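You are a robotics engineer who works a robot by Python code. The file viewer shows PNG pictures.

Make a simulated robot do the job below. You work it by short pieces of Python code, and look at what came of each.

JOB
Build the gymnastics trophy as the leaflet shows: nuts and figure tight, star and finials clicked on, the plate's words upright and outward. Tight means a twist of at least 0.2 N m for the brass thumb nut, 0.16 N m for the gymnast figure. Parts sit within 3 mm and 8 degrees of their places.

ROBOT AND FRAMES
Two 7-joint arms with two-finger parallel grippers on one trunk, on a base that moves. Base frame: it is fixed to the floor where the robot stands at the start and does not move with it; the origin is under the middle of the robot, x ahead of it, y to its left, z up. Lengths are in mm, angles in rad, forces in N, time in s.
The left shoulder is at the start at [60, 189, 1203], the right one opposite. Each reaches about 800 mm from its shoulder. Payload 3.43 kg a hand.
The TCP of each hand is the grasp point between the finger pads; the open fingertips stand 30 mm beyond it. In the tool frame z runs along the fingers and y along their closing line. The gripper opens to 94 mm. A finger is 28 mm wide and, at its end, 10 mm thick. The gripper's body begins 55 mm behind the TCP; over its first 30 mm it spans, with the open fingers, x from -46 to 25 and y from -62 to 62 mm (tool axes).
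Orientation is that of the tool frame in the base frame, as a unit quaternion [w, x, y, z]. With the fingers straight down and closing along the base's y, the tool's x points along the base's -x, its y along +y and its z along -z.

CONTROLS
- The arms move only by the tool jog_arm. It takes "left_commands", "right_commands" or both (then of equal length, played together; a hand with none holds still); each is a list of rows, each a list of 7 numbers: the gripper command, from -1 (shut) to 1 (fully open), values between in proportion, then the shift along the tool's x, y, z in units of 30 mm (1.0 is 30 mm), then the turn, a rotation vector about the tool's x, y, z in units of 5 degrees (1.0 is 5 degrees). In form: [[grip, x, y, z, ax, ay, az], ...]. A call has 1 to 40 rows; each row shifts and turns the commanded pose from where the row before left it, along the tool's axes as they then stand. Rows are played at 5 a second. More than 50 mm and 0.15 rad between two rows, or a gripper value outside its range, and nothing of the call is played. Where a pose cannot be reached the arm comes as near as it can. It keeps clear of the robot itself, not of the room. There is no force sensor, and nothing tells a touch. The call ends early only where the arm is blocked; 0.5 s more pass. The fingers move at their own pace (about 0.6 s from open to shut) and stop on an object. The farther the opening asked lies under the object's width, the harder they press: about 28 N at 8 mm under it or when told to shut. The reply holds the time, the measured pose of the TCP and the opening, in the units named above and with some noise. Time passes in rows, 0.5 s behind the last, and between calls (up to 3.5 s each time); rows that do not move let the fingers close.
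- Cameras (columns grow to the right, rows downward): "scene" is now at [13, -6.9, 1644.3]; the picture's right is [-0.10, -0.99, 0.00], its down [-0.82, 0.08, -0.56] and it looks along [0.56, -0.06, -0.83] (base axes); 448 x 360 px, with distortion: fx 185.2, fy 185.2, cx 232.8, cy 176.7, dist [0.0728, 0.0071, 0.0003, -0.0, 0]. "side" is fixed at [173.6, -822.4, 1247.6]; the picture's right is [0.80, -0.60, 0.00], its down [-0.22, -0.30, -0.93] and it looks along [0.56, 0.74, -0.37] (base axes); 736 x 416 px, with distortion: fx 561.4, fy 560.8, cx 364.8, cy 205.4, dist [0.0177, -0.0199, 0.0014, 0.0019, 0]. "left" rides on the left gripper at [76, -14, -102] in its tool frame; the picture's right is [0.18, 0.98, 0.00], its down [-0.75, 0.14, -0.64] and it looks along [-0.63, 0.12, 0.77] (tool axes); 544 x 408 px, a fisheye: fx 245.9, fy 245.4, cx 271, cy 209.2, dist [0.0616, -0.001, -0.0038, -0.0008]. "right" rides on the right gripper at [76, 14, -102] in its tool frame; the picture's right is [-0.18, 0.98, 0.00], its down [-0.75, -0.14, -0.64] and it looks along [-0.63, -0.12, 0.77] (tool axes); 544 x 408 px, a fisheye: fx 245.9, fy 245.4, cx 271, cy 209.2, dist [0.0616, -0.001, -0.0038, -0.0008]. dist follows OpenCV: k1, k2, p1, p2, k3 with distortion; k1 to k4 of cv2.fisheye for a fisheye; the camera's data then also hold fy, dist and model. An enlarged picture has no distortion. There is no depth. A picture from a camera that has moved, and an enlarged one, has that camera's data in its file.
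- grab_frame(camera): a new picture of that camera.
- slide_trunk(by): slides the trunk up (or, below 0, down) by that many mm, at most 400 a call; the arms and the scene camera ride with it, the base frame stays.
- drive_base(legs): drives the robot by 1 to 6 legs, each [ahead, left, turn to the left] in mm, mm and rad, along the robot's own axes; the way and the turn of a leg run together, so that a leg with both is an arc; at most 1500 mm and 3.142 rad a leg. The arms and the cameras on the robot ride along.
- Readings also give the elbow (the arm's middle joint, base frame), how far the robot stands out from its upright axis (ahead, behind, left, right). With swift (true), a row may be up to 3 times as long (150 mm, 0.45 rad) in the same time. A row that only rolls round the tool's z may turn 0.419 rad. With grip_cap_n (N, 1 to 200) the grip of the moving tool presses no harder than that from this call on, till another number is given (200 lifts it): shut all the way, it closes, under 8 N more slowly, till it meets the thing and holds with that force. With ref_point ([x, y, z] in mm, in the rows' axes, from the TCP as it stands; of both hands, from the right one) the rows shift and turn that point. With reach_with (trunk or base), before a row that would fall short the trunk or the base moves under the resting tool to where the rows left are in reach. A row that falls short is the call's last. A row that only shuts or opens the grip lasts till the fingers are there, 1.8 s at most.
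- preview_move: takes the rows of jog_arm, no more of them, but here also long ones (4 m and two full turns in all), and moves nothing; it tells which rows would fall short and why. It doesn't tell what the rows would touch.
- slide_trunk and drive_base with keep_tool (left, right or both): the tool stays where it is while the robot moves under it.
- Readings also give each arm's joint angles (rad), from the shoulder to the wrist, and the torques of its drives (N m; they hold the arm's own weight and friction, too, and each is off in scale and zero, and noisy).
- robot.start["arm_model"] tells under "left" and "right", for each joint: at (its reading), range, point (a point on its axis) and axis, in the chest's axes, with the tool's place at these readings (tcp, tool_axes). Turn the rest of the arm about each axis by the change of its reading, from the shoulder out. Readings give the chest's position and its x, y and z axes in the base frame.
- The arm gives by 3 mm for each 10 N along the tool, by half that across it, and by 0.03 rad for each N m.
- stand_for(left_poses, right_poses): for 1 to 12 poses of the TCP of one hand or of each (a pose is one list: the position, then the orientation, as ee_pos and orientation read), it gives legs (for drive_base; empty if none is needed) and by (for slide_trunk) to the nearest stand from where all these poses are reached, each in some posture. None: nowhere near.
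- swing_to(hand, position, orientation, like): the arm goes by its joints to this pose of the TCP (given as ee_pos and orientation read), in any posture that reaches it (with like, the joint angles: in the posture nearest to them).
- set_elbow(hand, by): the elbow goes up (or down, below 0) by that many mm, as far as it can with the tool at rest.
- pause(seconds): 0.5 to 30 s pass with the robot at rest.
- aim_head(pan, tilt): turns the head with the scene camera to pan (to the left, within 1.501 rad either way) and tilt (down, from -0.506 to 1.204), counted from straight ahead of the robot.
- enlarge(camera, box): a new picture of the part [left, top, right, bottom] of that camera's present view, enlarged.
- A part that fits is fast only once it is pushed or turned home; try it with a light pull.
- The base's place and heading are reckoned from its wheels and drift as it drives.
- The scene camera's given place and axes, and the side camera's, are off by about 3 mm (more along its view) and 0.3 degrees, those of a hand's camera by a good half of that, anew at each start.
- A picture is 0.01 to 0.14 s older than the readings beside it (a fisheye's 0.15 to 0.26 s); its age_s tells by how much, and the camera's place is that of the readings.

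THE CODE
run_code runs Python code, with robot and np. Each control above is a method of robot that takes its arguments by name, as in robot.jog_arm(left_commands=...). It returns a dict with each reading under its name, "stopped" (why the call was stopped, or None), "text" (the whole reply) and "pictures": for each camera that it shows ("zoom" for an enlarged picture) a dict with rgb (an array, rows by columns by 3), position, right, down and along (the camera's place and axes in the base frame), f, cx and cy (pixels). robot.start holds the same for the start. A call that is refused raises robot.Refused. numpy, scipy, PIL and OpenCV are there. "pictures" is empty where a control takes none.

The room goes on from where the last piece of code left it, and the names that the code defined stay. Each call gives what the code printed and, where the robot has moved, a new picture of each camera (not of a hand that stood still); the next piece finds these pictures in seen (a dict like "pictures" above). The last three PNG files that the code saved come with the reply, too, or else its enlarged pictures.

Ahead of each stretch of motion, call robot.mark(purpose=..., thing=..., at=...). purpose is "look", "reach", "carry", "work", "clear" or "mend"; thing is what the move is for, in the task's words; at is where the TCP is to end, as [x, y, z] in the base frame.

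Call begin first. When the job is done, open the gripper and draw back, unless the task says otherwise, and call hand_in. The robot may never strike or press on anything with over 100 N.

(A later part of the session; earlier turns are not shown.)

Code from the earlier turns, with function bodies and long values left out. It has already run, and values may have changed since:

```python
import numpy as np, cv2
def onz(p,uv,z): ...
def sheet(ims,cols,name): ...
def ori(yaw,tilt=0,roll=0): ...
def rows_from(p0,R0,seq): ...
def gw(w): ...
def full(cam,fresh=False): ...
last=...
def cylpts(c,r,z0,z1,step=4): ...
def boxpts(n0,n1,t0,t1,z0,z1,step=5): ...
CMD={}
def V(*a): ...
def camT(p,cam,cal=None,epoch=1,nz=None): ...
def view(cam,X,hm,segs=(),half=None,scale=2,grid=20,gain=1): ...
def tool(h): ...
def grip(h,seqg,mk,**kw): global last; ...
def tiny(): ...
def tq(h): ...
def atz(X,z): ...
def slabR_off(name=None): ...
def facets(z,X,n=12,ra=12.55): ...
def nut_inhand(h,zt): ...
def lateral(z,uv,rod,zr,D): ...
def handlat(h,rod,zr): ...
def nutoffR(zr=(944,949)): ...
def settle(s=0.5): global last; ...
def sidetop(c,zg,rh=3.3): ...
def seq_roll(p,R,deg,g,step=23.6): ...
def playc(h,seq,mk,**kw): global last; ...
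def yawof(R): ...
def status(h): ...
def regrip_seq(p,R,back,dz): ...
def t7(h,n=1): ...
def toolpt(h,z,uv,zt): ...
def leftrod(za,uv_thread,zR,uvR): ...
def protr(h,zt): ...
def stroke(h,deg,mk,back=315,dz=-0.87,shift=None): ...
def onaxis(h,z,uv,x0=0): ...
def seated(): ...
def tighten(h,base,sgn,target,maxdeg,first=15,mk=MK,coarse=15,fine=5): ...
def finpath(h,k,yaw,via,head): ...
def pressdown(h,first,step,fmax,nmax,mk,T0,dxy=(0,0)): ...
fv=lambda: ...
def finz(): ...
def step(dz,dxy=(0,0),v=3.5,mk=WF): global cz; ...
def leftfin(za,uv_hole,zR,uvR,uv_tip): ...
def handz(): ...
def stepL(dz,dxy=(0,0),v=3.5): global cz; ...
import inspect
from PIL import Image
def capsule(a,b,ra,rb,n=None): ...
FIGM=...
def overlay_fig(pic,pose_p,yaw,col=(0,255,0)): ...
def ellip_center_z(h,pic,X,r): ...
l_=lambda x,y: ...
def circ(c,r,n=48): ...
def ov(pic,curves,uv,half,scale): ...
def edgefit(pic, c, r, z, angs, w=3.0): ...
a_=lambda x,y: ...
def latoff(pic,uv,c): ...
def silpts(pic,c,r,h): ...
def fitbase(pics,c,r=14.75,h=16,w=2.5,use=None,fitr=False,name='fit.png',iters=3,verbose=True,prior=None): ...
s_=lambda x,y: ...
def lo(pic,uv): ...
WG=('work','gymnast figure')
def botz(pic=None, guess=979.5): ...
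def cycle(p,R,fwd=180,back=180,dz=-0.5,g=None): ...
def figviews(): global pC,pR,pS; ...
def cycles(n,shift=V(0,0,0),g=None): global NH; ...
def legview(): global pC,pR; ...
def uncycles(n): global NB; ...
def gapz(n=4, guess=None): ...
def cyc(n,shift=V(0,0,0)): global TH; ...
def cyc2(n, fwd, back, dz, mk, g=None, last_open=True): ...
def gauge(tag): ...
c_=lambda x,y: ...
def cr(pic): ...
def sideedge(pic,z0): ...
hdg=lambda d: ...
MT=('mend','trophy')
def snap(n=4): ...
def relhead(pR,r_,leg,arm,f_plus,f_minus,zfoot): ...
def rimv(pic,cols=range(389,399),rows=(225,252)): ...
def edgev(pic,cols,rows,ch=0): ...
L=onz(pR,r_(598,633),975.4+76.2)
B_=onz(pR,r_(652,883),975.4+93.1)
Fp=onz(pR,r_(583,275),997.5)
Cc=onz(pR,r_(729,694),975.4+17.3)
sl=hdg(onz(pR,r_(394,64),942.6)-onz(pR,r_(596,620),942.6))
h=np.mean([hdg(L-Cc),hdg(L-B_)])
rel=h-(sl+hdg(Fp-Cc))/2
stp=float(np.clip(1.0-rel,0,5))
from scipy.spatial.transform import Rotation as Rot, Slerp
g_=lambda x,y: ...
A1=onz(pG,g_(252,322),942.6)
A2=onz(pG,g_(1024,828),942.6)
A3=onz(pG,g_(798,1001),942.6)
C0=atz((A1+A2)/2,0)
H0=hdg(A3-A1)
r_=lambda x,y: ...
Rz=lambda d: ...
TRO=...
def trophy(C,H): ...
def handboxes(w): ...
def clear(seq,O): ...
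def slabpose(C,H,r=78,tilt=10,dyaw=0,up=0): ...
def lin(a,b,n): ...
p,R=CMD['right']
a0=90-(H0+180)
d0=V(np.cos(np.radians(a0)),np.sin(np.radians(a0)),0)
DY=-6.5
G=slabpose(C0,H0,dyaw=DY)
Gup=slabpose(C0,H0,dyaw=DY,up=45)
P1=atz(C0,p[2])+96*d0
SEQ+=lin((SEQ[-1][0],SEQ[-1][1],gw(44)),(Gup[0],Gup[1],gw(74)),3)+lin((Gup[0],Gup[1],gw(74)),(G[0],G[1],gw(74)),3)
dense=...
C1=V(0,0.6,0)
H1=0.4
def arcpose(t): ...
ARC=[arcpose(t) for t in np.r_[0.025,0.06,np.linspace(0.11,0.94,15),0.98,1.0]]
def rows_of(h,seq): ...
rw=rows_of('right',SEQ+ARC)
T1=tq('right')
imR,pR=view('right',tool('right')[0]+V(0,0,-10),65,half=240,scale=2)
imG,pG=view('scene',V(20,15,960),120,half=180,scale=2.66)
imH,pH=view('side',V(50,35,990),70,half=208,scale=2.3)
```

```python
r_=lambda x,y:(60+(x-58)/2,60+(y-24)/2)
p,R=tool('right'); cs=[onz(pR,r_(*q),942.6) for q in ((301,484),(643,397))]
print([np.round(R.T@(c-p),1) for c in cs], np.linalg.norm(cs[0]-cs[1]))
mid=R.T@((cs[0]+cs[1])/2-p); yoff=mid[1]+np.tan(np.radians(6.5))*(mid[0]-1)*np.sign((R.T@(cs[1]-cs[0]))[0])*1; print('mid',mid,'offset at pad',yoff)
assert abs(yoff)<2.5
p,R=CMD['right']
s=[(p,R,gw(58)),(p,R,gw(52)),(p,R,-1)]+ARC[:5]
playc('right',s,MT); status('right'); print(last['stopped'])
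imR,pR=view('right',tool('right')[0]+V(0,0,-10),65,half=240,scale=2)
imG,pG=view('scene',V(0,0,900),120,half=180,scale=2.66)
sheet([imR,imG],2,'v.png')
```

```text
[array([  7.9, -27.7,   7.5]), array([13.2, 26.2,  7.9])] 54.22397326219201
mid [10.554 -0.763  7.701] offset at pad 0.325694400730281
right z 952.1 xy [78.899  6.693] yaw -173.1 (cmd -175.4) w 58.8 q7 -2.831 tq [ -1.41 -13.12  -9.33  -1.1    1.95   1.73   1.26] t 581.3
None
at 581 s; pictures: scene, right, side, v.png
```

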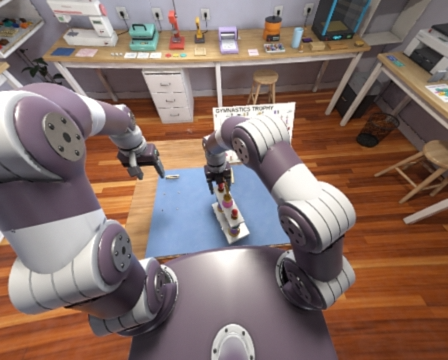

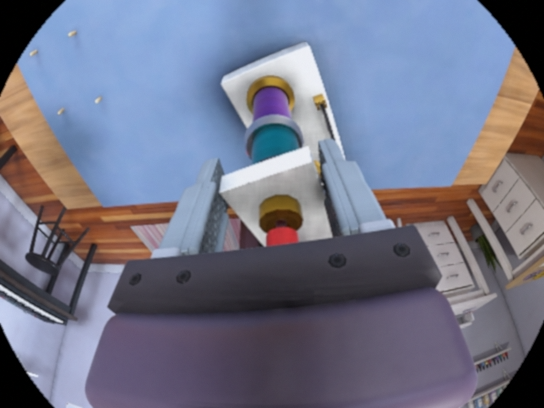

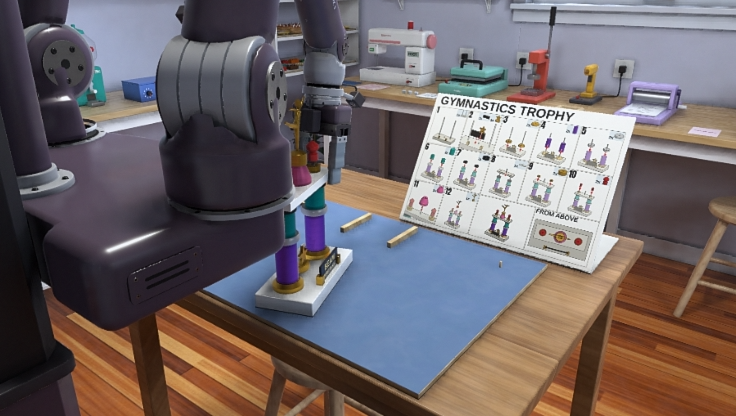

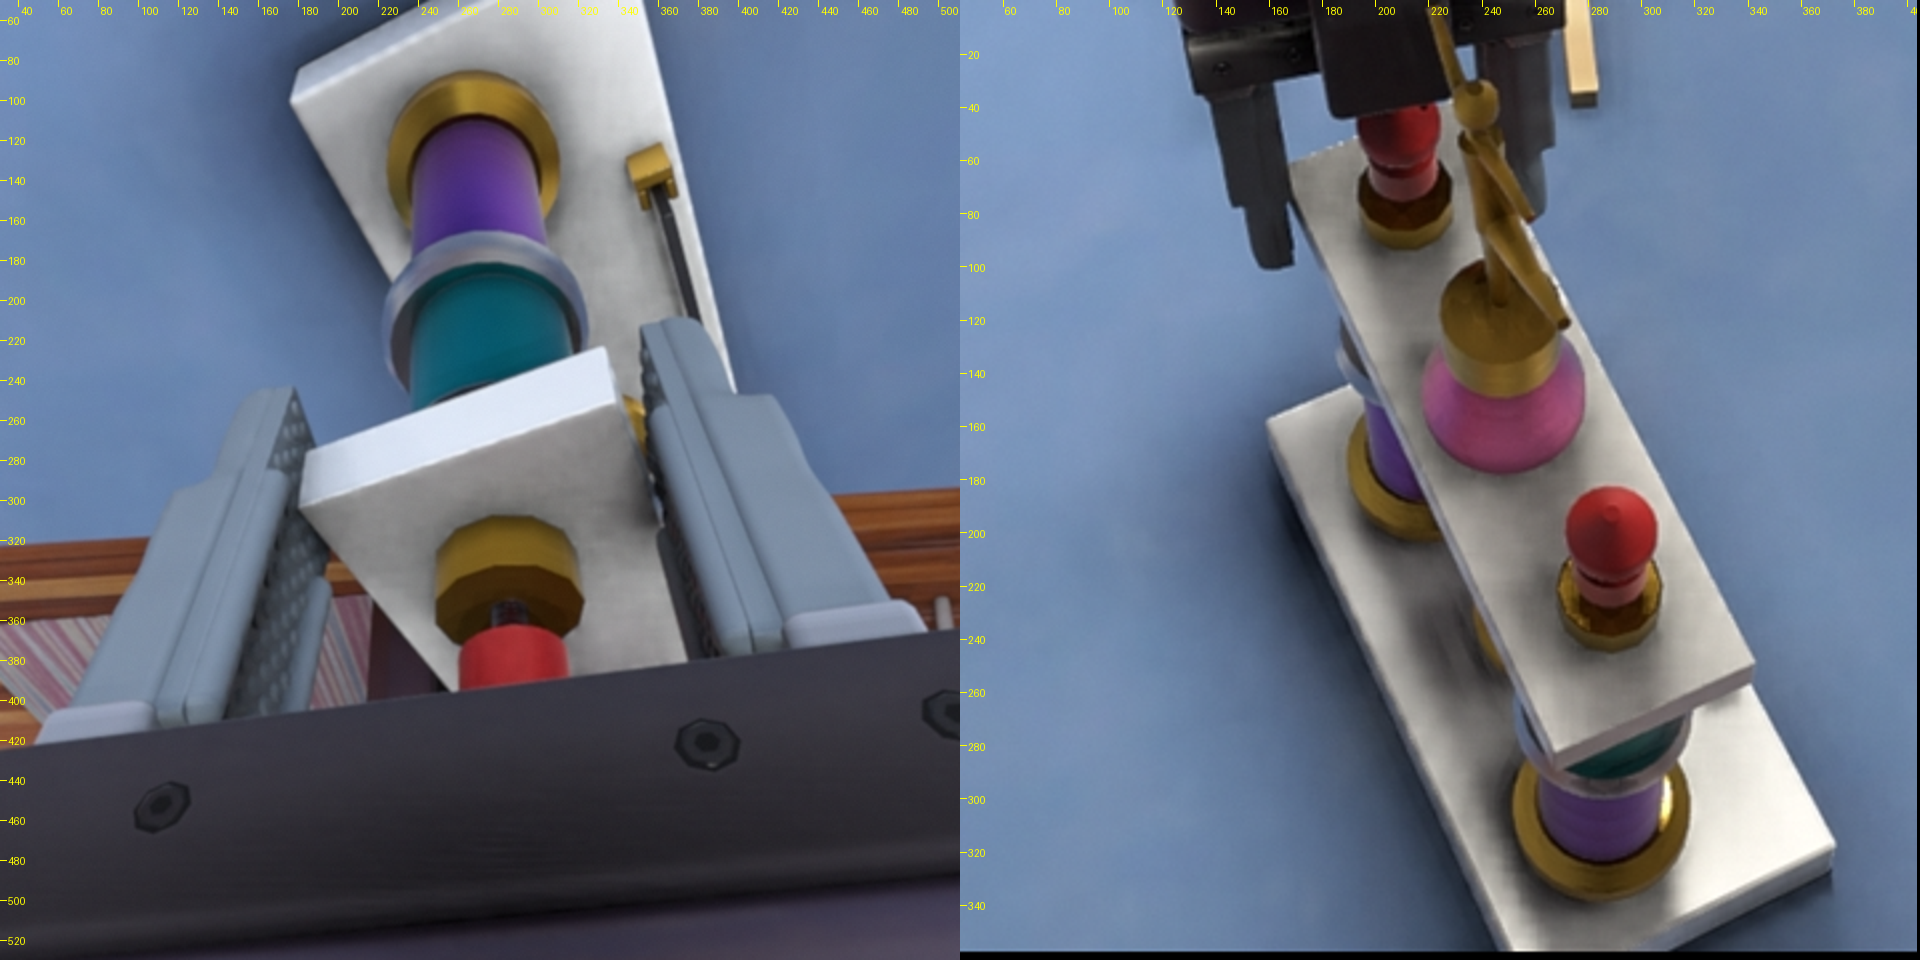

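```python
g_=lambda x,y:(60+(x-1003)/2.66,20+(y-55)/2.66)
A1=onz(pG,g_(1289,164),942.6); A2=onz(pG,g_(1754,662),942.6); A3=onz(pG,g_(1557,754),942.6)
Cs=(A1+A2)/2; Hs=hdg(A3-A1); print('slab',Cs,Hs,np.linalg.norm(A1-A3),np.linalg.norm(A2-A3))
B1=onz(pG,g_(1267,421),781.9); B2=onz(pG,g_(1834,845),781.9); Cb=(B1+B2)/2; print('base',Cb,np.linalg.norm(B1-B2),hdg(B2-B1),'level offset expected',Rz(-Hs)@V(-8.2,0,0),'seen',(Cb-Cs)[:2])
print('earlier diag heading',hdg(V(0,0,0)+1) if 0 else '', 'head',onz(pG,g_(1476,92),975.4+102))
p,R=tool('right'); cs=[onz(pR,r_(*q),942.6) for q in ((299,505),(617,402))]; print([np.round(R.T@(c-p),1) for c in cs])
print('hand pad',p+17*R[:,2],'cmd pad',CMD['right'][0]+17*CMD['right'][1][:,2],'dT',tq('right')-T1)
imH,pH=view('side',V(5,-5,880),135,half=208,scale=4)
sheet([imH],1,'w.png')
```

```text
slab [  1.418 -19.824 942.6  ] -108.57389492089845 180.21693119040148 53.21006342635659
base [  4.093 -26.128 781.9  ] 221.55244570442966 -136.44446870631666 level offset expected [ 2.612 -7.773  0.   ] seen [ 2.675 -6.303]
earlier diag heading  head [  10.042  -15.753 1077.4  ]
[array([  3.5, -29.7,   8.9]), array([13.5, 22.7,  7.5])]
hand pad [ 76.147   6.271 935.363] cmd pad [ 73.836   6.925 936.6  ] dT [-1.45  1.63  1.06  1.79  2.04  1.54  1.06]
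at 581 s; pictures: w.png
```

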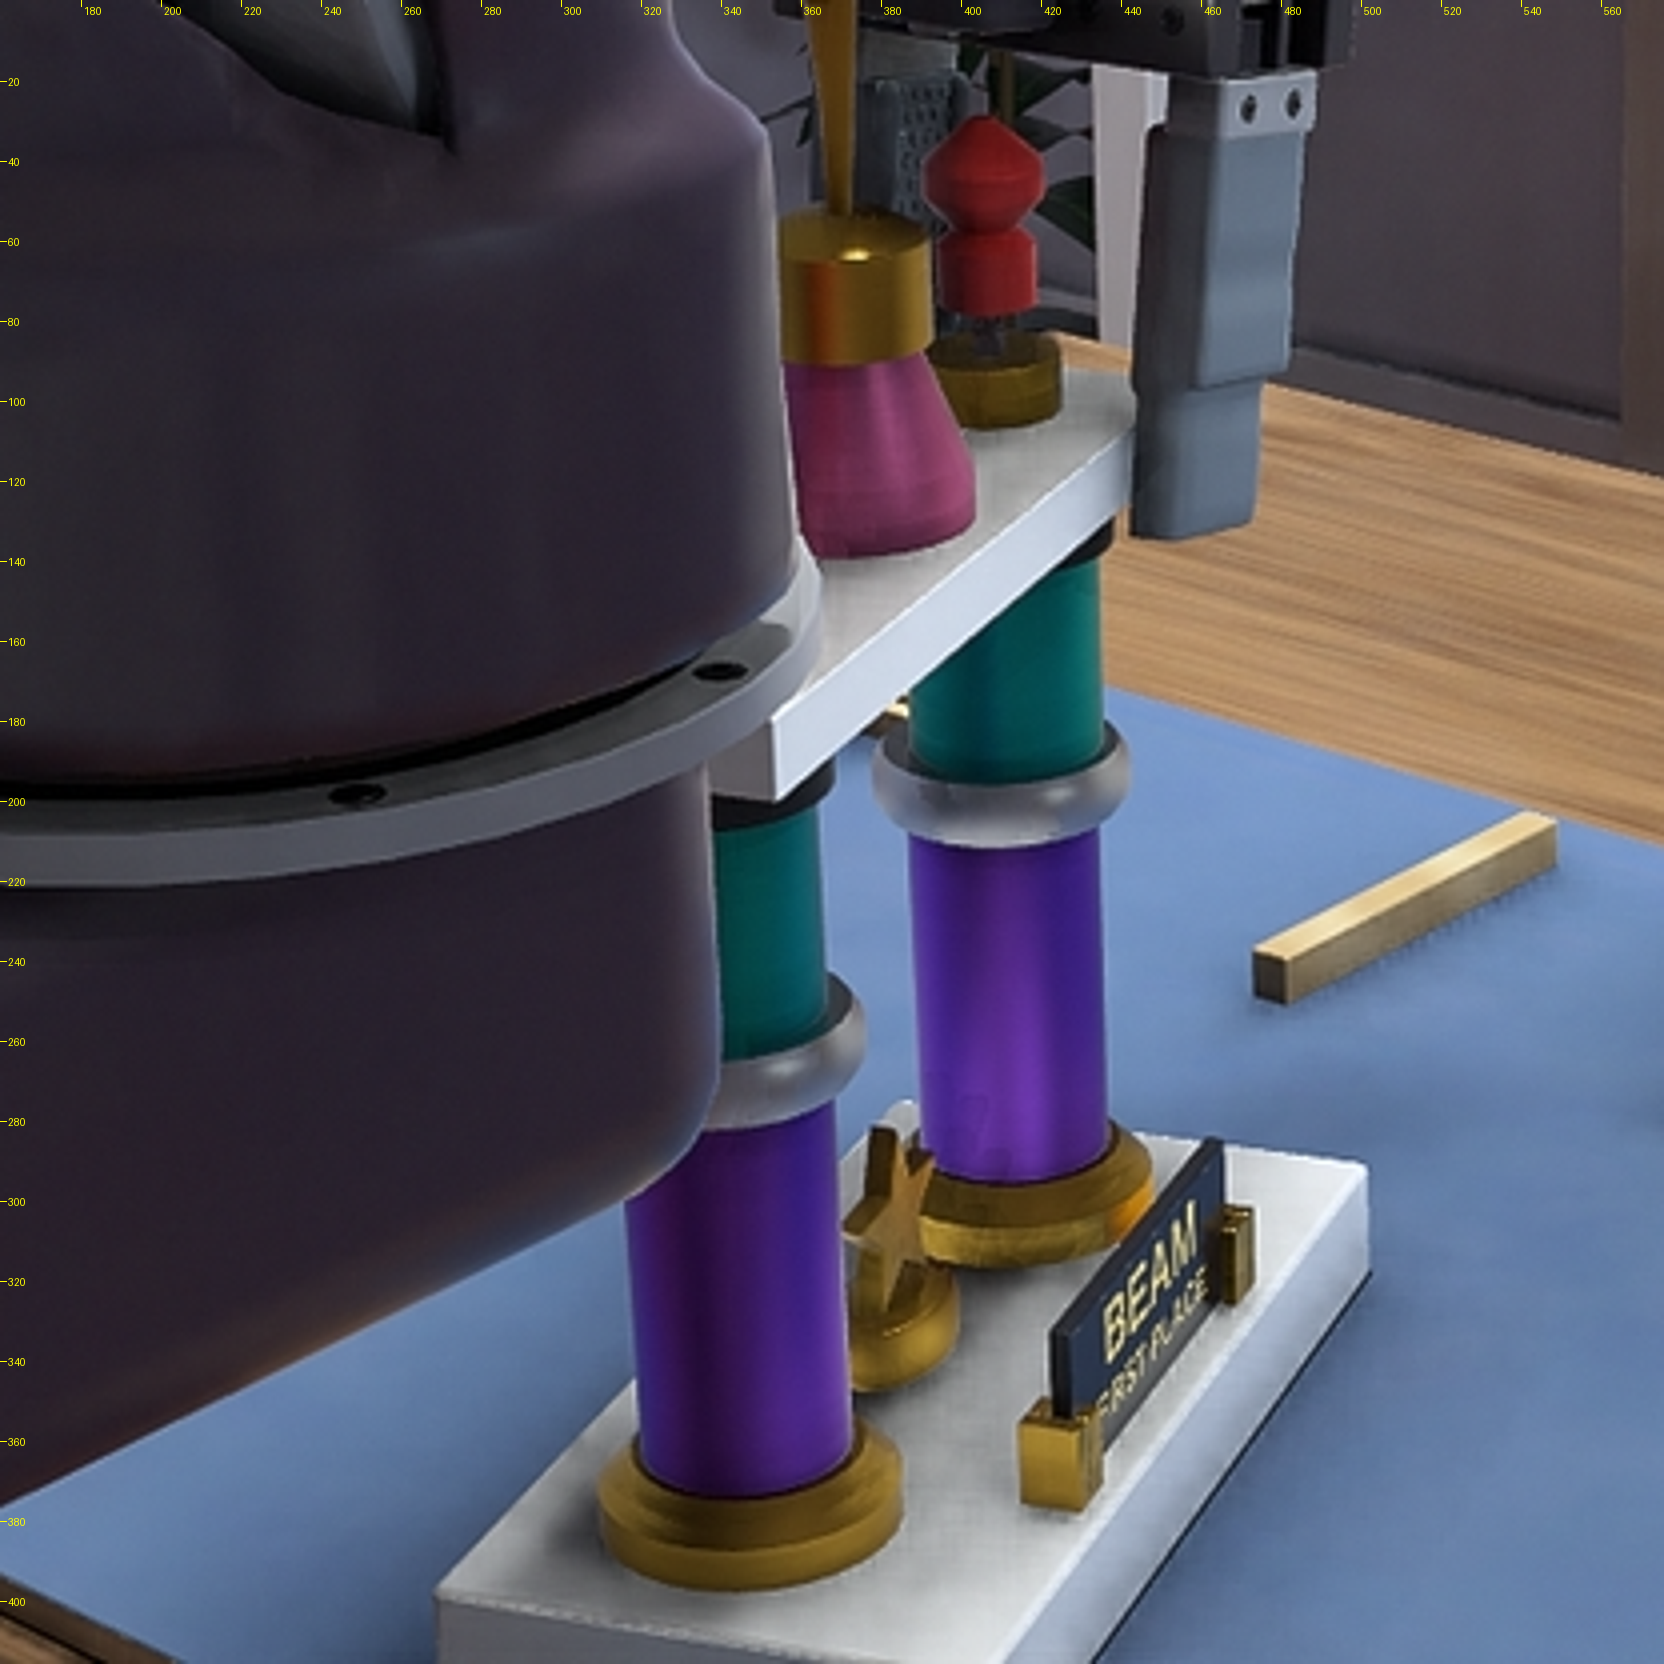

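```python
C0=V(1.4,-19.2,0); H0=-108.6
for tilt in (10,14,18):
    for lead in (0,-12):
        G=slabpose(C0,H0,r=67,tilt=tilt,dyaw=lead)
        print(tilt,lead,clear([(G[0],G[1],gw(60))],{k:v for k,v in trophy(C0,H0).items() if k!='slab'}))
p,R=CMD['right']; print(last['right_joint angles'])
RG,TL=67,14
G=slabpose(C0,H0,r=RG,tilt=TL)
Rb=Rot.from_euler('z',3,degrees=True).as_matrix()@R
SEQ=[(p,Rb,gw(62)),(p,Rb,gw(74))]+lin((p,Rb,gw(74)),(G[0],G[1],gw(70)),2)
def arcpose(t,lead=6):
    H=H0+(H1-H0)*t; pp,RR=slabpose(C0+(C1-C0)*t,H,r=RG,tilt=TL,dyaw=-lead); return (pp,RR,-1)
ARC=[arcpose(0,3),arcpose(0.01,5.5)]+[arcpose(t) for t in np.r_[0.04,np.linspace(0.09,0.95,17),0.985,1.0]]
print(robot.preview_move(right_commands=rows_of('right',SEQ+ARC))['text'][:400])
print(clear(SEQ[1:],trophy(C0,H0)))
tiny()
```

```text
10 0 {'fin-': (np.float64(11.0), 'body', 0), 'nuts': (np.float64(17.5), 'tip', 0), 'cols': (np.float64(11.0), 'tip', 0), 'figure': (np.float64(8.5), 'back', 0)}
10 -12 {'nuts': (np.float64(15.9), 'finger', 0), 'cols': (np.float64(10.3), 'tip', 0), 'fin-': (np.float64(11.0), 'body', 0), 'figure': (np.float64(7.3), 'back', 0)}
14 0 {'fin-': (np.float64(11.5), 'body', 0), 'nuts': (np.float64(17.5), 'tip', 0), 'cols': (np.float64(11.0), 'tip', 0), 'figure': (np.float64(17.6), 'back', 0)}
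14 -12 {'nuts': (np.float64(15.6), 'finger', 0), 'cols': (np.float64(10.4), 'tip', 0), 'fin-': (np.float64(11.5), 'body', 0), 'figure': (np.float64(16.1), 'back', 0)}
18 0 {'fin-': (np.float64(12.2), 'body', 0), 'nuts': (np.float64(17.5), 'tip', 0), 'cols': (np.float64(11.0), 'tip', 0)}
18 -12 {'nuts': (np.float64(15.4), 'finger', 0), 'cols': (np.float64(10.6), 'tip', 0), 'fin-': (np.float64(12.2), 'body', 0), 'figure': (np.float64(24.7), 'back', 0)}
[-0.482, 0.482, 0.588, 1.358, 0.07, 0.869, -2.831]
every row is in reach
{'slab': (np.float64(5.0), 'tip', 0), 'cols': (np.float64(13.7), 'tip', 0), 'nuts': (np.float64(20.2), 'finger', 0), 'fin-': (np.float64(11.5), 'body', 2), 'figure': (np.float64(17.2), 'back', 0)}
at 581 s; pictures: scene, side, z.png
```

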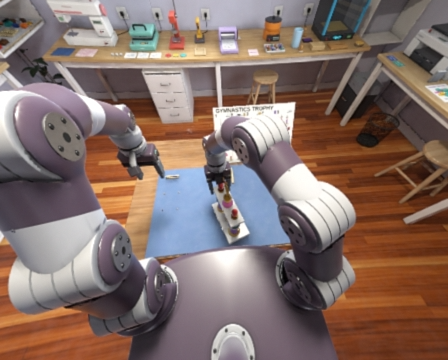

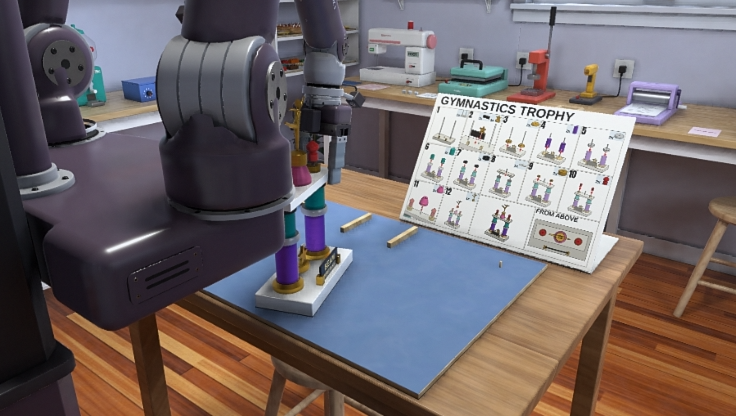

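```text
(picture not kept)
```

```python
import inspect
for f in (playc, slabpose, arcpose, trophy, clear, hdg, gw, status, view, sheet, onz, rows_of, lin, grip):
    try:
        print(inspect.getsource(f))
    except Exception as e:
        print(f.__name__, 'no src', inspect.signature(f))
print(len(SEQ), len(ARC))
for s in SEQ: print(np.round(s[0],1), round(s[2],3))
print('ARC')
for s in ARC: print(np.round(s[0],1), round(s[2],3))
print(CMD['right'])
status('right')
```

```text
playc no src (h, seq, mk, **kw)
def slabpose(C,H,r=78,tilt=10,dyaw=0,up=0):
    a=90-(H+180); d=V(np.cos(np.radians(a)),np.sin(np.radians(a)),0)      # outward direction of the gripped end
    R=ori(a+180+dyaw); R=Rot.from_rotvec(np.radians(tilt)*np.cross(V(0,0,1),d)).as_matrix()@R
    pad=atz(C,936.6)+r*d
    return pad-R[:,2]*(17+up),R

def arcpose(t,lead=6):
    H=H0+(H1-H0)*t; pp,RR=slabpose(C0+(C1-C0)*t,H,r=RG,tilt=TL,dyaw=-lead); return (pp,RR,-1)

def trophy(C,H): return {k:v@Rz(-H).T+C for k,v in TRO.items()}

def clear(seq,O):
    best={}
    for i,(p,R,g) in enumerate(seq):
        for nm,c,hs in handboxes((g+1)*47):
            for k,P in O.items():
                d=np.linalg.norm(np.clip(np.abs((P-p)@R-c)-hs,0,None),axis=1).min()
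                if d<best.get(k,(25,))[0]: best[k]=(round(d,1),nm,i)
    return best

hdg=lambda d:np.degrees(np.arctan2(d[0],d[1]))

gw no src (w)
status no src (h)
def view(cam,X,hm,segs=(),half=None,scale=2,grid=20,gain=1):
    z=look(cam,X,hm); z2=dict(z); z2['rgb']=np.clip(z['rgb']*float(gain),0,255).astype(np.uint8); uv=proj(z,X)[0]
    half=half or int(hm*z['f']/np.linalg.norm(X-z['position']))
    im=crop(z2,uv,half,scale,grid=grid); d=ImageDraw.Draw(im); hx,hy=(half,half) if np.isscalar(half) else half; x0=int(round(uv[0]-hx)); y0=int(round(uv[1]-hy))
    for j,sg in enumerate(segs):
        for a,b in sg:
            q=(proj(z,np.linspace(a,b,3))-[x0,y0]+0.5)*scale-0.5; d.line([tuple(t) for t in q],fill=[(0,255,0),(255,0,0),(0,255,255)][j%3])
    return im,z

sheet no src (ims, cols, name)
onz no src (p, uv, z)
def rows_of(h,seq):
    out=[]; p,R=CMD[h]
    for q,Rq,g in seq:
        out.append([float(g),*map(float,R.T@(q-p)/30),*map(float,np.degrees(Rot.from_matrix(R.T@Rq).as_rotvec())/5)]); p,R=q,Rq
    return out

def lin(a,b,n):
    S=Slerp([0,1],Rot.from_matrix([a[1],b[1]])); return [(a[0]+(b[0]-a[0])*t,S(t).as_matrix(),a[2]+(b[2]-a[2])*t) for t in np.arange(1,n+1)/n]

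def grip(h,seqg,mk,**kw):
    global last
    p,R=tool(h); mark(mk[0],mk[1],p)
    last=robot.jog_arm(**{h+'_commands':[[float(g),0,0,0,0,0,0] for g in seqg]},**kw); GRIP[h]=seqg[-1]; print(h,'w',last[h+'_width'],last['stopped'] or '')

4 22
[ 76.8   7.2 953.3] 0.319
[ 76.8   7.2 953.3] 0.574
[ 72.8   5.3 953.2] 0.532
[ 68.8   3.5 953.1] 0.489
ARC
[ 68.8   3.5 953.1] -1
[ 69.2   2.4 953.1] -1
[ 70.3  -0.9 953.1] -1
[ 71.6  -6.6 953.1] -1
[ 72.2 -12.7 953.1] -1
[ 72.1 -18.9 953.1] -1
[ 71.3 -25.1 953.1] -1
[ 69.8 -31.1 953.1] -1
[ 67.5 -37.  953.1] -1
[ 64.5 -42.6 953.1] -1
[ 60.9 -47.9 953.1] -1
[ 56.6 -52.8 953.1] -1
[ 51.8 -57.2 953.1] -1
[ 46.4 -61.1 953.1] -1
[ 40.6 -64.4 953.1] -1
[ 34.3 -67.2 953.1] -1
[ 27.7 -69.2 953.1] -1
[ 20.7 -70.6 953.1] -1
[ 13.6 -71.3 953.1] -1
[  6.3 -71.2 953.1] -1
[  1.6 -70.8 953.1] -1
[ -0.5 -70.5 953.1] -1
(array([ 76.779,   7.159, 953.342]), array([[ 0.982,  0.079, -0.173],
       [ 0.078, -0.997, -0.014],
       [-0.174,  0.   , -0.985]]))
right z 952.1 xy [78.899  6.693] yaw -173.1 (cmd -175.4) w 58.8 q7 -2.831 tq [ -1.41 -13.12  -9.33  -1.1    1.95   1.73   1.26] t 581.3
at 581 s; pictures: none, as the robot has not moved
```

```python
ims=[]
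for cam in ('scene','side','right'):
    r=robot.grab_frame(camera=cam); ims.append(Image.fromarray(r['pictures'][cam]['rgb']))
sheet(ims,2,'now.png')
print(tool('right'))
print(clear(SEQ,trophy(C0,H0)))
print(MT, RG, TL, C0, H0, C1, H1)
```

```text
(array([ 78.899,   6.693, 952.133]), array([[ 0.979,  0.12 , -0.162],
       [ 0.118, -0.993, -0.025],
       [-0.164,  0.005, -0.986]]))
{'nuts': (np.float64(14.2), 'finger', 0), 'slab': (np.float64(0.0), 'tip', 0), 'cols': (np.float64(7.7), 'tip', 0), 'fin-': (np.float64(11.5), 'body', 3), 'figure': (np.float64(17.2), 'back', 0)}
('mend', 'trophy') 67 14 [  1.4 -19.2   0. ] -108.6 [0.  0.6 0. ] 0.4
at 581 s; pictures: now.png
```

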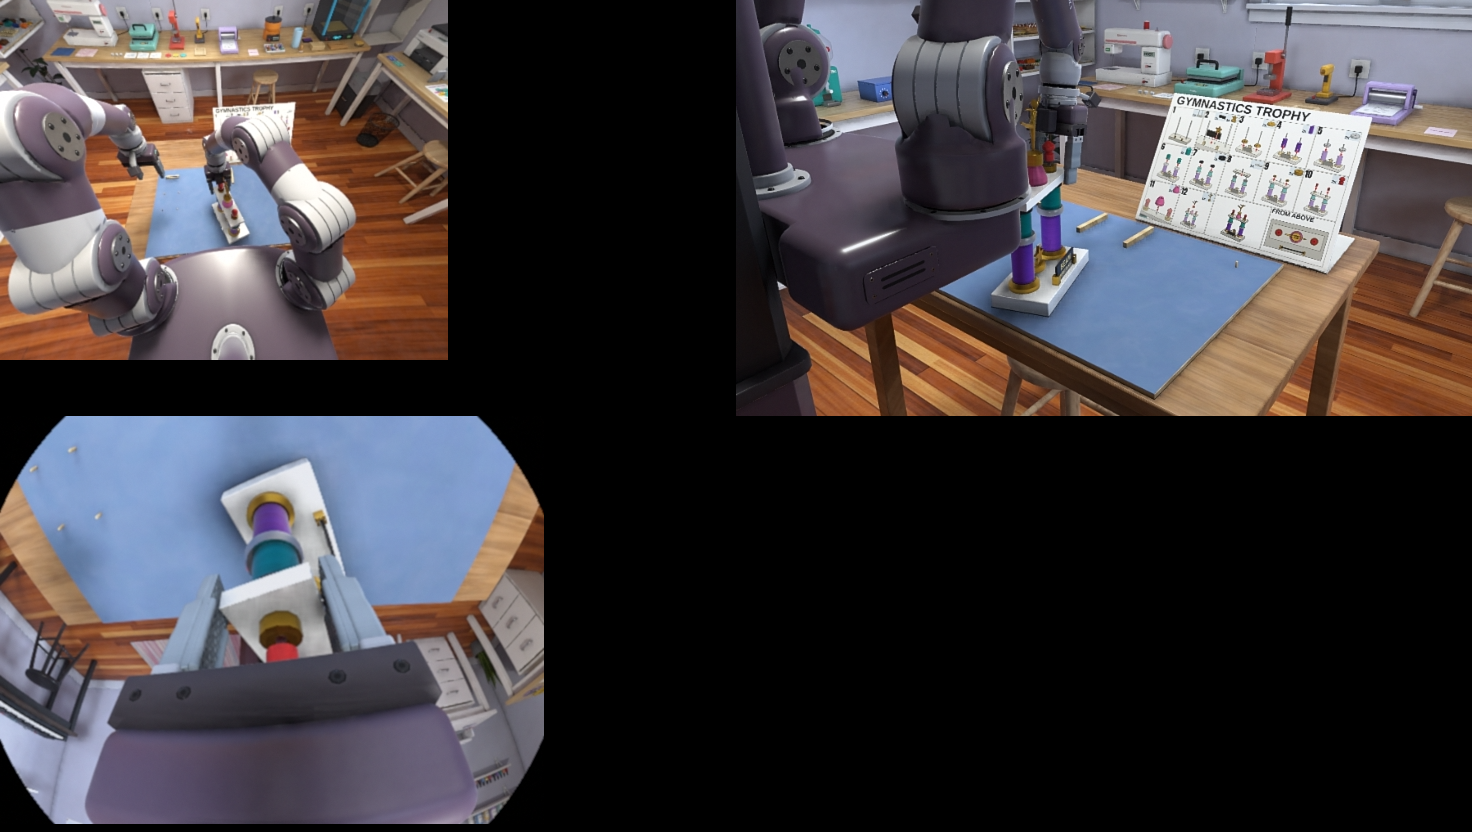

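```python
playc('right',SEQ,MT)
status('right')
r=robot.grab_frame(camera='right'); im=Image.fromarray(r['pictures']['right']['rgb']).resize((1088,816),Image.LANCZOS); im.save('r.png')
```

```text
right z 952.3 xy [68.497  3.013] yaw -161.1 (cmd -161.4) w 69.7 q7 -3.007 tq [  0.13 -13.96 -10.65  -3.18  -0.06   0.37   0.19] t 583.1
at 583 s; pictures: scene, right, side, r.png
```

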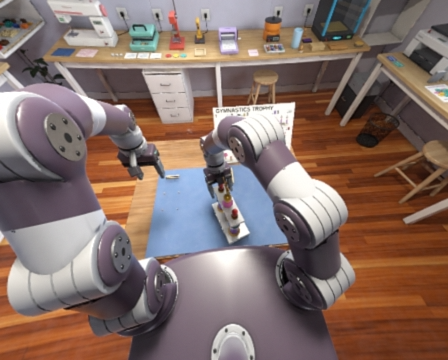

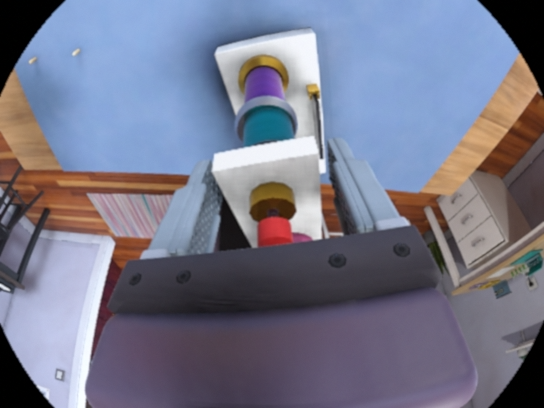

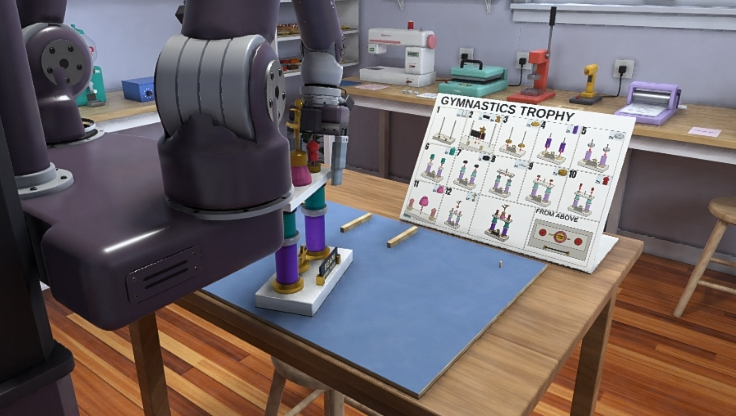

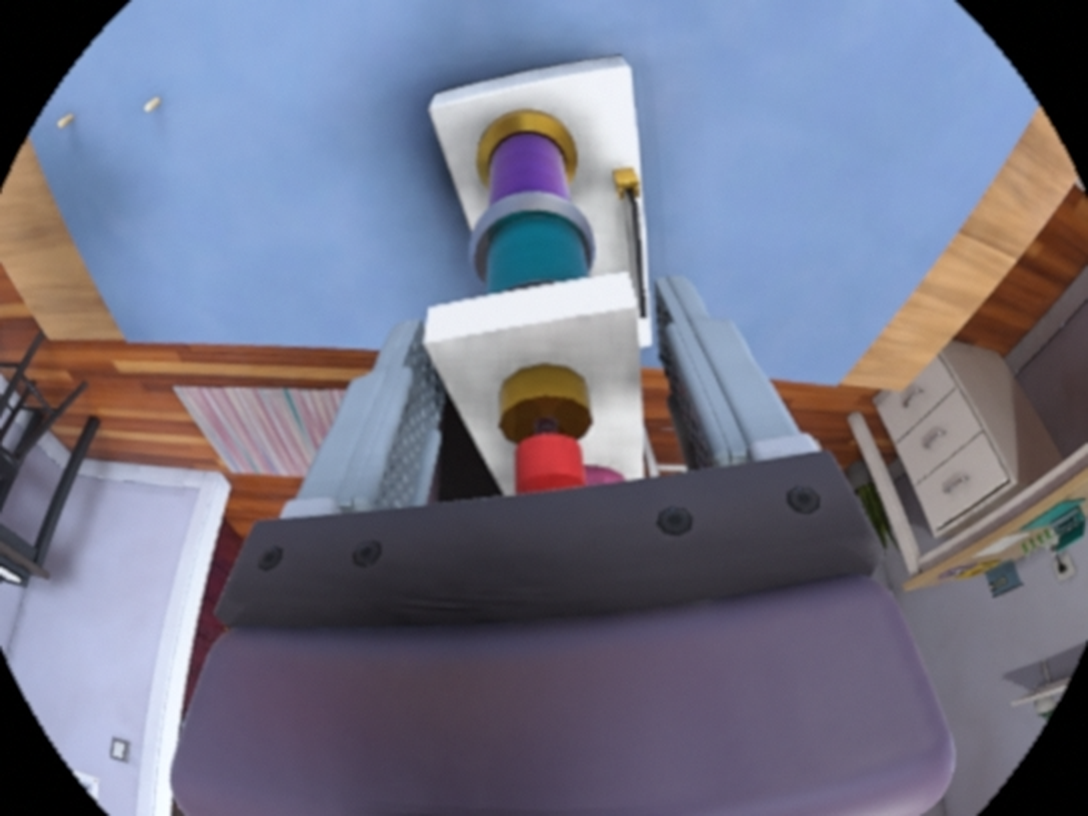

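```python
pic=r['pictures']['right']
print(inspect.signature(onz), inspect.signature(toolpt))
p,R=tool('right')
try:
    P=[onz(pic,(np.array(uv)+0.5)/2-0.5,942.6) for uv in [(424,343),(639,315),(643,470),(503,493)]]
    for q in P: print(np.round(q,1), np.round(R.T@(q-p),1))
    print(hdg(P[2]-P[1]),hdg(P[3]-P[0]))
except Exception as e: print(e)
```

```text
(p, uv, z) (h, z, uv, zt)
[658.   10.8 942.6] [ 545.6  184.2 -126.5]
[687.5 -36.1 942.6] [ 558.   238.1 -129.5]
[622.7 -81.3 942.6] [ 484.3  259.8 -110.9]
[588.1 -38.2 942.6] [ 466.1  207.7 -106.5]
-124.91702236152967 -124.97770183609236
at 583 s; pictures: none, as the robot has not moved
```

```python
pic=full('right')
p,R=tool('right')
P=[onz(pic,(np.array(uv)+0.5)/2-0.5,942.6) for uv in [(424,343),(639,315),(643,470),(503,493)]]
for q in P: print(np.round(q,1), np.round(R.T@(q-p),1))
print(hdg(P[2]-P[1]),hdg(P[3]-P[0]), np.linalg.norm(P[0]-P[1]))
```

```text
[658.   10.8 942.6] [ 545.6  184.2 -126.5]
[687.5 -36.1 942.6] [ 558.   238.1 -129.5]
[622.7 -81.3 942.6] [ 484.3  259.8 -110.9]
[588.1 -38.2 942.6] [ 466.1  207.7 -106.5]
-124.91702236152967 -124.97770183609236 55.36534153584013
at 583 s; pictures: none, as the robot has not moved
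```

```python
pic=camT(full('right'),'right') if len(inspect.signature(camT).parameters)==2 else camT(full('right'))
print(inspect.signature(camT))
p,R=tool('right')
P=[onz(pic,(np.array(uv)+0.5)/2-0.5,942.6) for uv in [(424,343),(639,315),(643,470),(503,493)]]
for q in P: print(np.round(q,1), np.round(R.T@(q-p),1))
print(hdg(P[2]-P[1]),hdg(P[3]-P[0]), np.linalg.norm(P[0]-P[1]))
```

```text
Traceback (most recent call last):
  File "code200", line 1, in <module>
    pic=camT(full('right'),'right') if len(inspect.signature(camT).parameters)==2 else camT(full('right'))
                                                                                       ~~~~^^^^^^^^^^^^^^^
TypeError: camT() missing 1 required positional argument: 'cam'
at 583 s; pictures: none, as the robot has not moved
```

```python
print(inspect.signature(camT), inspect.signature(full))
p,R=tool('right')
d=V(np.cos(np.radians(18.6)),np.sin(np.radians(18.6)),0)
X=atz(C0,942.6)+d*80
e=V(-d[1],d[0],0); c=atz(C0,942.6)
cs=[c+90*d+27*e,c+90*d-27*e,c+30*d-27*e,c+30*d+27*e]
im,z=view('right',X,50,segs=[[(cs[i],cs[(i+1)%4]) for i in (0,1,3)]],scale=2)
im.save('r.png'); print(im.size, z['rgb'].shape)
```

```text
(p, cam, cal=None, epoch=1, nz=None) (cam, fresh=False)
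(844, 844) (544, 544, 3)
at 583 s; pictures: r.png
```

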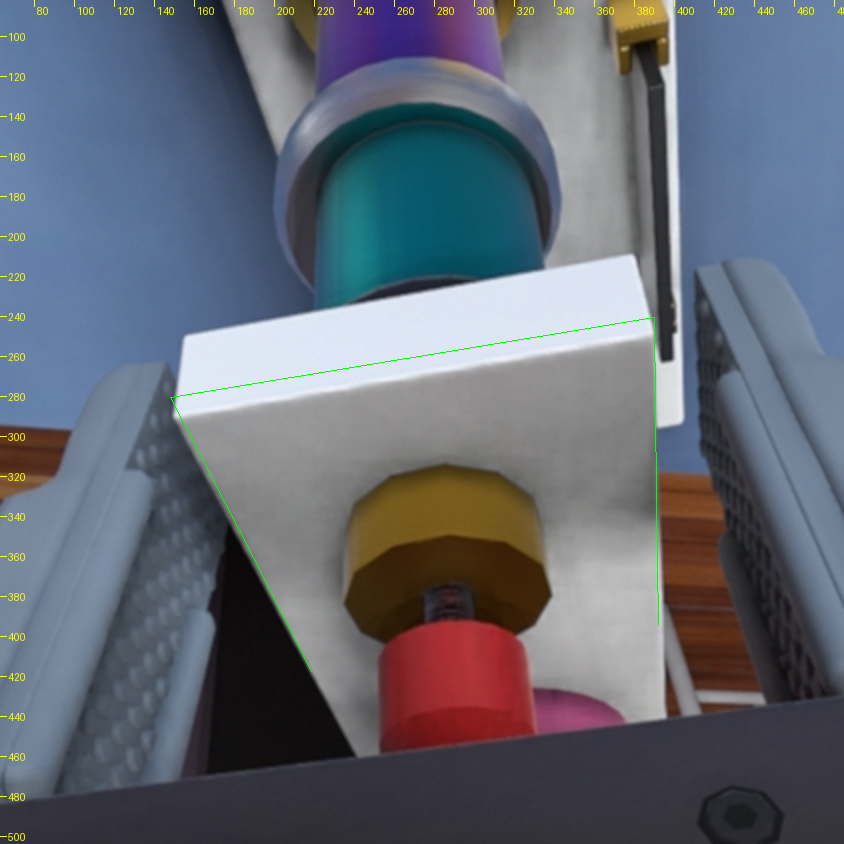

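```python
P=[onz(z,uv,942.6) for uv in [(149.7,290.5),(390,249.5),(395.5,440),(240.5,459)]]
for q in P: print(np.round(q,1), np.round(R.T@(q-p),1))
print(hdg(P[2]-P[1]),hdg(P[3]-P[0]), np.linalg.norm(P[0]-P[1]))
m=(P[0]+P[1])/2; dd=(P[1]-P[2])/np.linalg.norm(P[1]-P[2])+(P[0]-P[3])/np.linalg.norm(P[0]-P[3]); dd/=np.linalg.norm(dd)
print('centre',m-90*dd, 'end lateral in tool', (R.T@(m-p))[1], (R.T@(m-23*dd-p)))
```

```text
[ 75.   34.9 942.6] [ 18.3 -28.1   5.3]
[ 92.9 -16.9 942.6] [18.5 26.7  5.4]
[ 11.2 -45.5 942.6] [-65.5  27.2  26.5]
[ -5.9   6.6 942.6] [-64.8 -27.6  26.2]
-109.27514268693578 -109.25257012917051 54.79180853673579
centre [ -1.029 -20.699 942.6  ] end lateral in tool -0.6672902005440341 [-3.899 -0.546 10.988]
at 583 s; pictures: none, as the robot has not moved
```

```python
C0=V(-0.6,-20.3,0); H0=-109.0; RG=69.3
ts=np.r_[0.0,0.01,0.04,0.09,0.14]
A1=[arcpose(t,lead=l) for t,l in zip(ts,[2,5,6,6,6])]
p,R=CMD['right']
S=[(p,R,gw(60)),(p,R,gw(53)),(p,R,-1)]+A1
for s in S: print(np.round(s[0],1),round(yawof(s[1]),1),round(s[2],2))
playc('right',S,MT)
status('right')
```

```text
[ 68.8   3.5 953.1] -161.4 0.28
[ 68.8   3.5 953.1] -161.4 0.13
[ 68.8   3.5 953.1] -161.4 -1
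[ 68.8   3.6 953.1] -163.1 -1
[ 69.3   2.5 953.1] -167.2 -1
[ 70.5  -0.9 953.1] -171.6 -1
[ 71.9  -6.7 953.1] -177.0 -1
[ 72.7 -12.7 953.1] 177.5 -1
right z 952.7 xy [ 73.562 -11.885] yaw -179.5 (cmd 177.5) w 56.9 q7 -2.784 tq [  1.76 -12.38  -8.73  -1.41   0.77   0.57   1.68] t 585.7
at 586 s; pictures: scene, right, side
```

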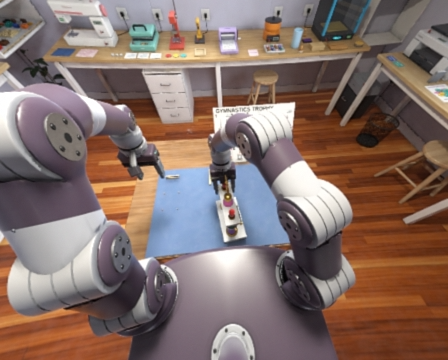

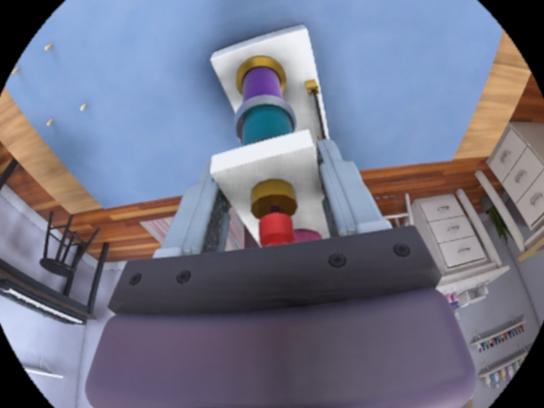

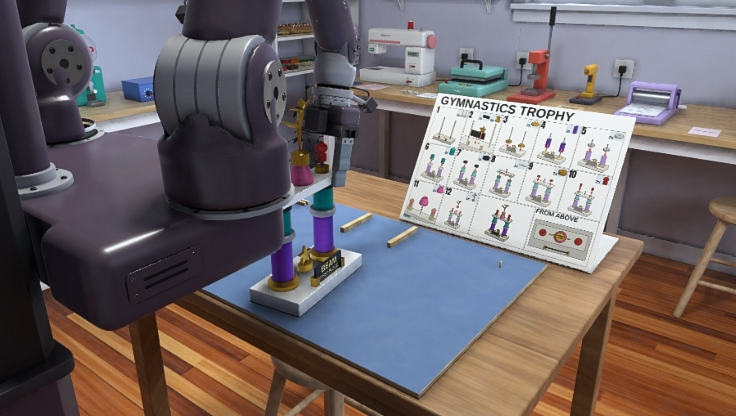

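```python
def slabcs(C,H,zz=942.6):
    a=np.radians(90-(H+180)); d=V(np.cos(a),np.sin(a),0); e=V(-d[1],d[0],0); c=atz(C,zz)
    return d,e,c
def slabview(C,H,name='r.png'):
    d,e,c=slabcs(C,H)
    cs=[c+90*d+27*e,c+90*d-27*e,c+30*d-27*e,c+30*d+27*e]
    cb=atz(C,781.9)-8*e
    bs=[cb+100*d+48.5*e,cb+100*d-48.5*e,cb+0*d-48.5*e,cb+0*d+48.5*e]
    im,z=view('right',c+80*d,50,segs=[[(cs[i],cs[(i+1)%4]) for i in (0,1,3)]],scale=2)
    im2,z2=view('right',cb+70*d,80,segs=[[(bs[i],bs[(i+1)%4]) for i in (0,1,3)]],scale=2)
    sheet([im,im2],2,name); return z,z2
z,z2=slabview(C0+(C1-C0)*0.14,-95)
```

```text
at 586 s; pictures: r.png
```

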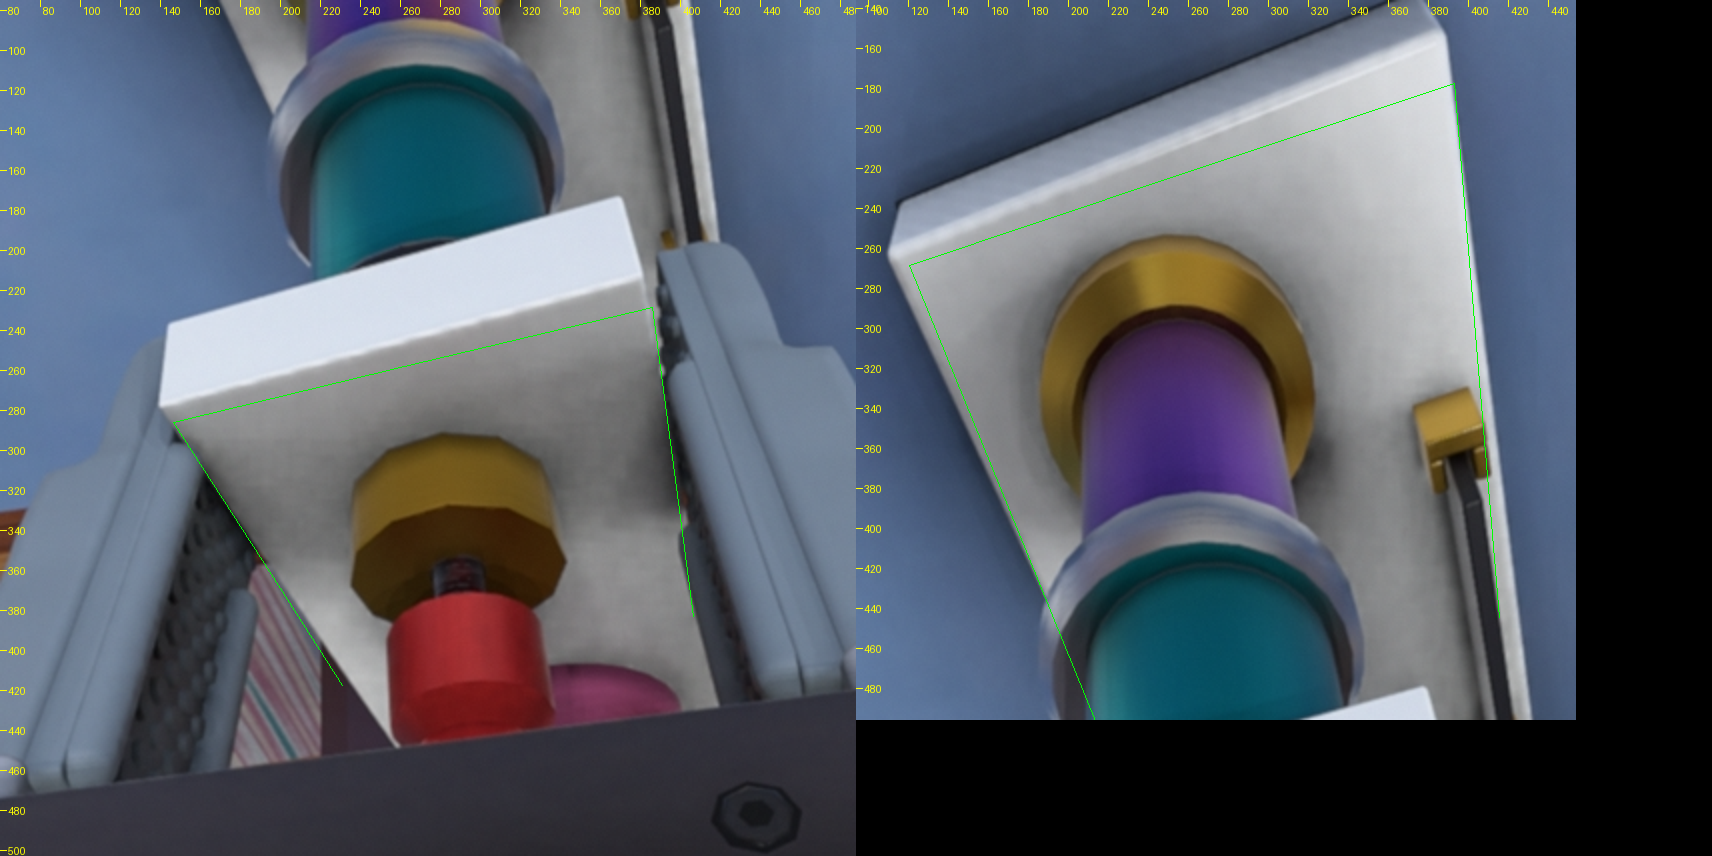

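```python
def slabfit(z,uvs):
    P=[onz(z,uv,942.6) for uv in uvs]
    m=(P[0]+P[1])/2; dd=(P[1]-P[2])/np.linalg.norm(P[1]-P[2])+(P[0]-P[3])/np.linalg.norm(P[0]-P[3]); dd/=np.linalg.norm(dd)
    p,R=tool('right')
    print('H',hdg(P[2]-P[1]),hdg(P[3]-P[0]),'end',hdg(P[1]-P[0]),'w',np.linalg.norm(P[0]-P[1]),'centre',np.round(m-90*dd,1),'end in tool',np.round(R.T@(m-p),1))
    return m-90*dd,hdg(-dd)
Cn,Hn=slabfit(z,[(139.5,278),(381.5,213),(420,428),(259,448)])
B=[onz(z2,uv,781.9) for uv in [(110,262),(389,153),(431,490),(186,440)]]
d,e,c=slabcs(Cn,Hn)
for b in B: print(np.round([(b-c)@d,(b-c)@e],1))
print(hdg(B[2]-B[1]),hdg(B[3]-B[0]))
```

```text
H -96.87994854139274 -97.12708250004562 end 173.37775275466888 w 53.9776392411908 centre [  3.3 -19.7 942.6] end in tool [20.9 -3.1  5.3]
[100.8  42.3]
[101.2 -56.8]
[-32.7 -58.3]
[29.9 44. ]
-97.64387299107588 -95.57123493639608
at 586 s; pictures: none, as the robot has not moved
```

```python
def follow(Cn,Hn,Ct,Ht,ts):
    p,R=CMD['right']; Cn=atz(Cn,0); out=[]
    for t in ts:
        Q=Rz(-(Ht-Hn)*t); out.append((Q@(p-Cn)+Cn+(atz(Ct,0)-Cn)*t,Q@R,-1))
    return out
print(np.round(Rz(90),2))
Ht=-12.0; fr=(Ht-Hn)/(H1-Hn)
Ct=atz(Cn,0)+(C1-atz(Cn,0))*fr
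w=np.r_[0.4,0.8,np.ones(13),0.8,0.4]; ts=np.cumsum(w)/w.sum()
A2=follow(Cn,Hn,Ct,Ht,ts)
for s in A2: print(np.round(s[0],1),round(yawof(s[1]),1))
full_=follow(Cn,Hn,C1,H1+2,np.arange(1,19)/18)
print(robot.preview_move(right_commands=rows_of('right',full_))['text'][:600])
print(clear([(CMD['right'][0],CMD['right'][1],gw(57))],trophy(atz(Cn,0),Hn)))
```

```text
[[ 0. -1.  0.]
 [ 1.  0.  0.]
 [ 0.  0.  1.]]
[ 72.9 -14.9 953.1] 175.3
[ 72.9 -19.3 953.1] 170.9
[ 72.3 -24.9 953.1] 165.4
[ 71.  -30.4 953.1] 159.8
[ 69.1 -35.7 953.1] 154.3
[ 66.6 -40.9 953.1] 148.8
[ 63.5 -45.8 953.1] 143.3
[ 59.9 -50.4 953.1] 137.8
[ 55.7 -54.7 953.1] 132.2
[ 51.  -58.5 953.1] 126.7
[ 45.8 -61.9 953.1] 121.2
[ 40.2 -64.7 953.1] 115.7
[ 34.3 -67.1 953.1] 110.2
[ 28.1 -68.8 953.1] 104.6
[ 21.6 -70.  953.1] 99.1
[ 16.2 -70.5 953.1] 94.7
[ 13.5 -70.6 953.1] 92.5
every row is in reach
{'fin-': (np.float64(11.2), 'body', 0), 'nuts': (np.float64(15.7), 'tip', 0), 'slab': (np.float64(0.0), 'tip', 0), 'cols': (np.float64(8.7), 'tip', 0), 'figure': (np.float64(15.9), 'back', 0)}
at 586 s; pictures: scene, side
```

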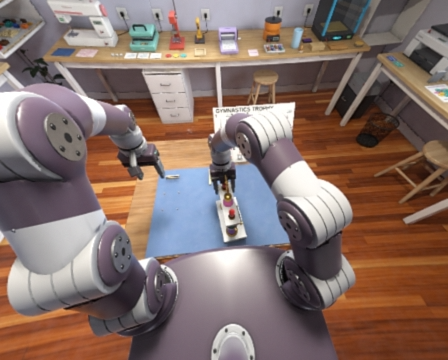

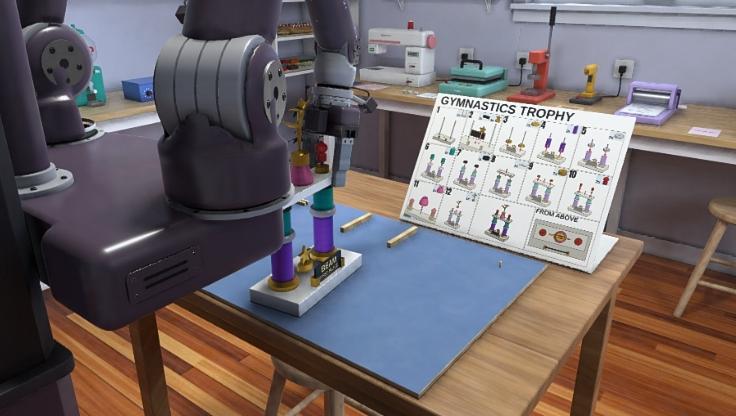

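```python
playc('right',A2[:8],MT)
status('right')
t_=ts[7]; Hp=Hn+(Ht-Hn)*t_; Cp=atz(Cn,0)+(Ct-atz(Cn,0))*t_
print(Hp,Cp)
z,z2=slabview(Cp,Hp)
```

```text
right z 952.5 xy [ 59.631 -52.069] yaw 140.6 (cmd 137.8) w 60.1 q7 -2.375 tq [  1.06 -11.07  -8.51  -1.4    1.87   0.4    1.7 ] t 587.8
-57.26161216038293 [  1.927 -11.435   0.   ]
at 588 s; pictures: scene, right, side, r.png
```

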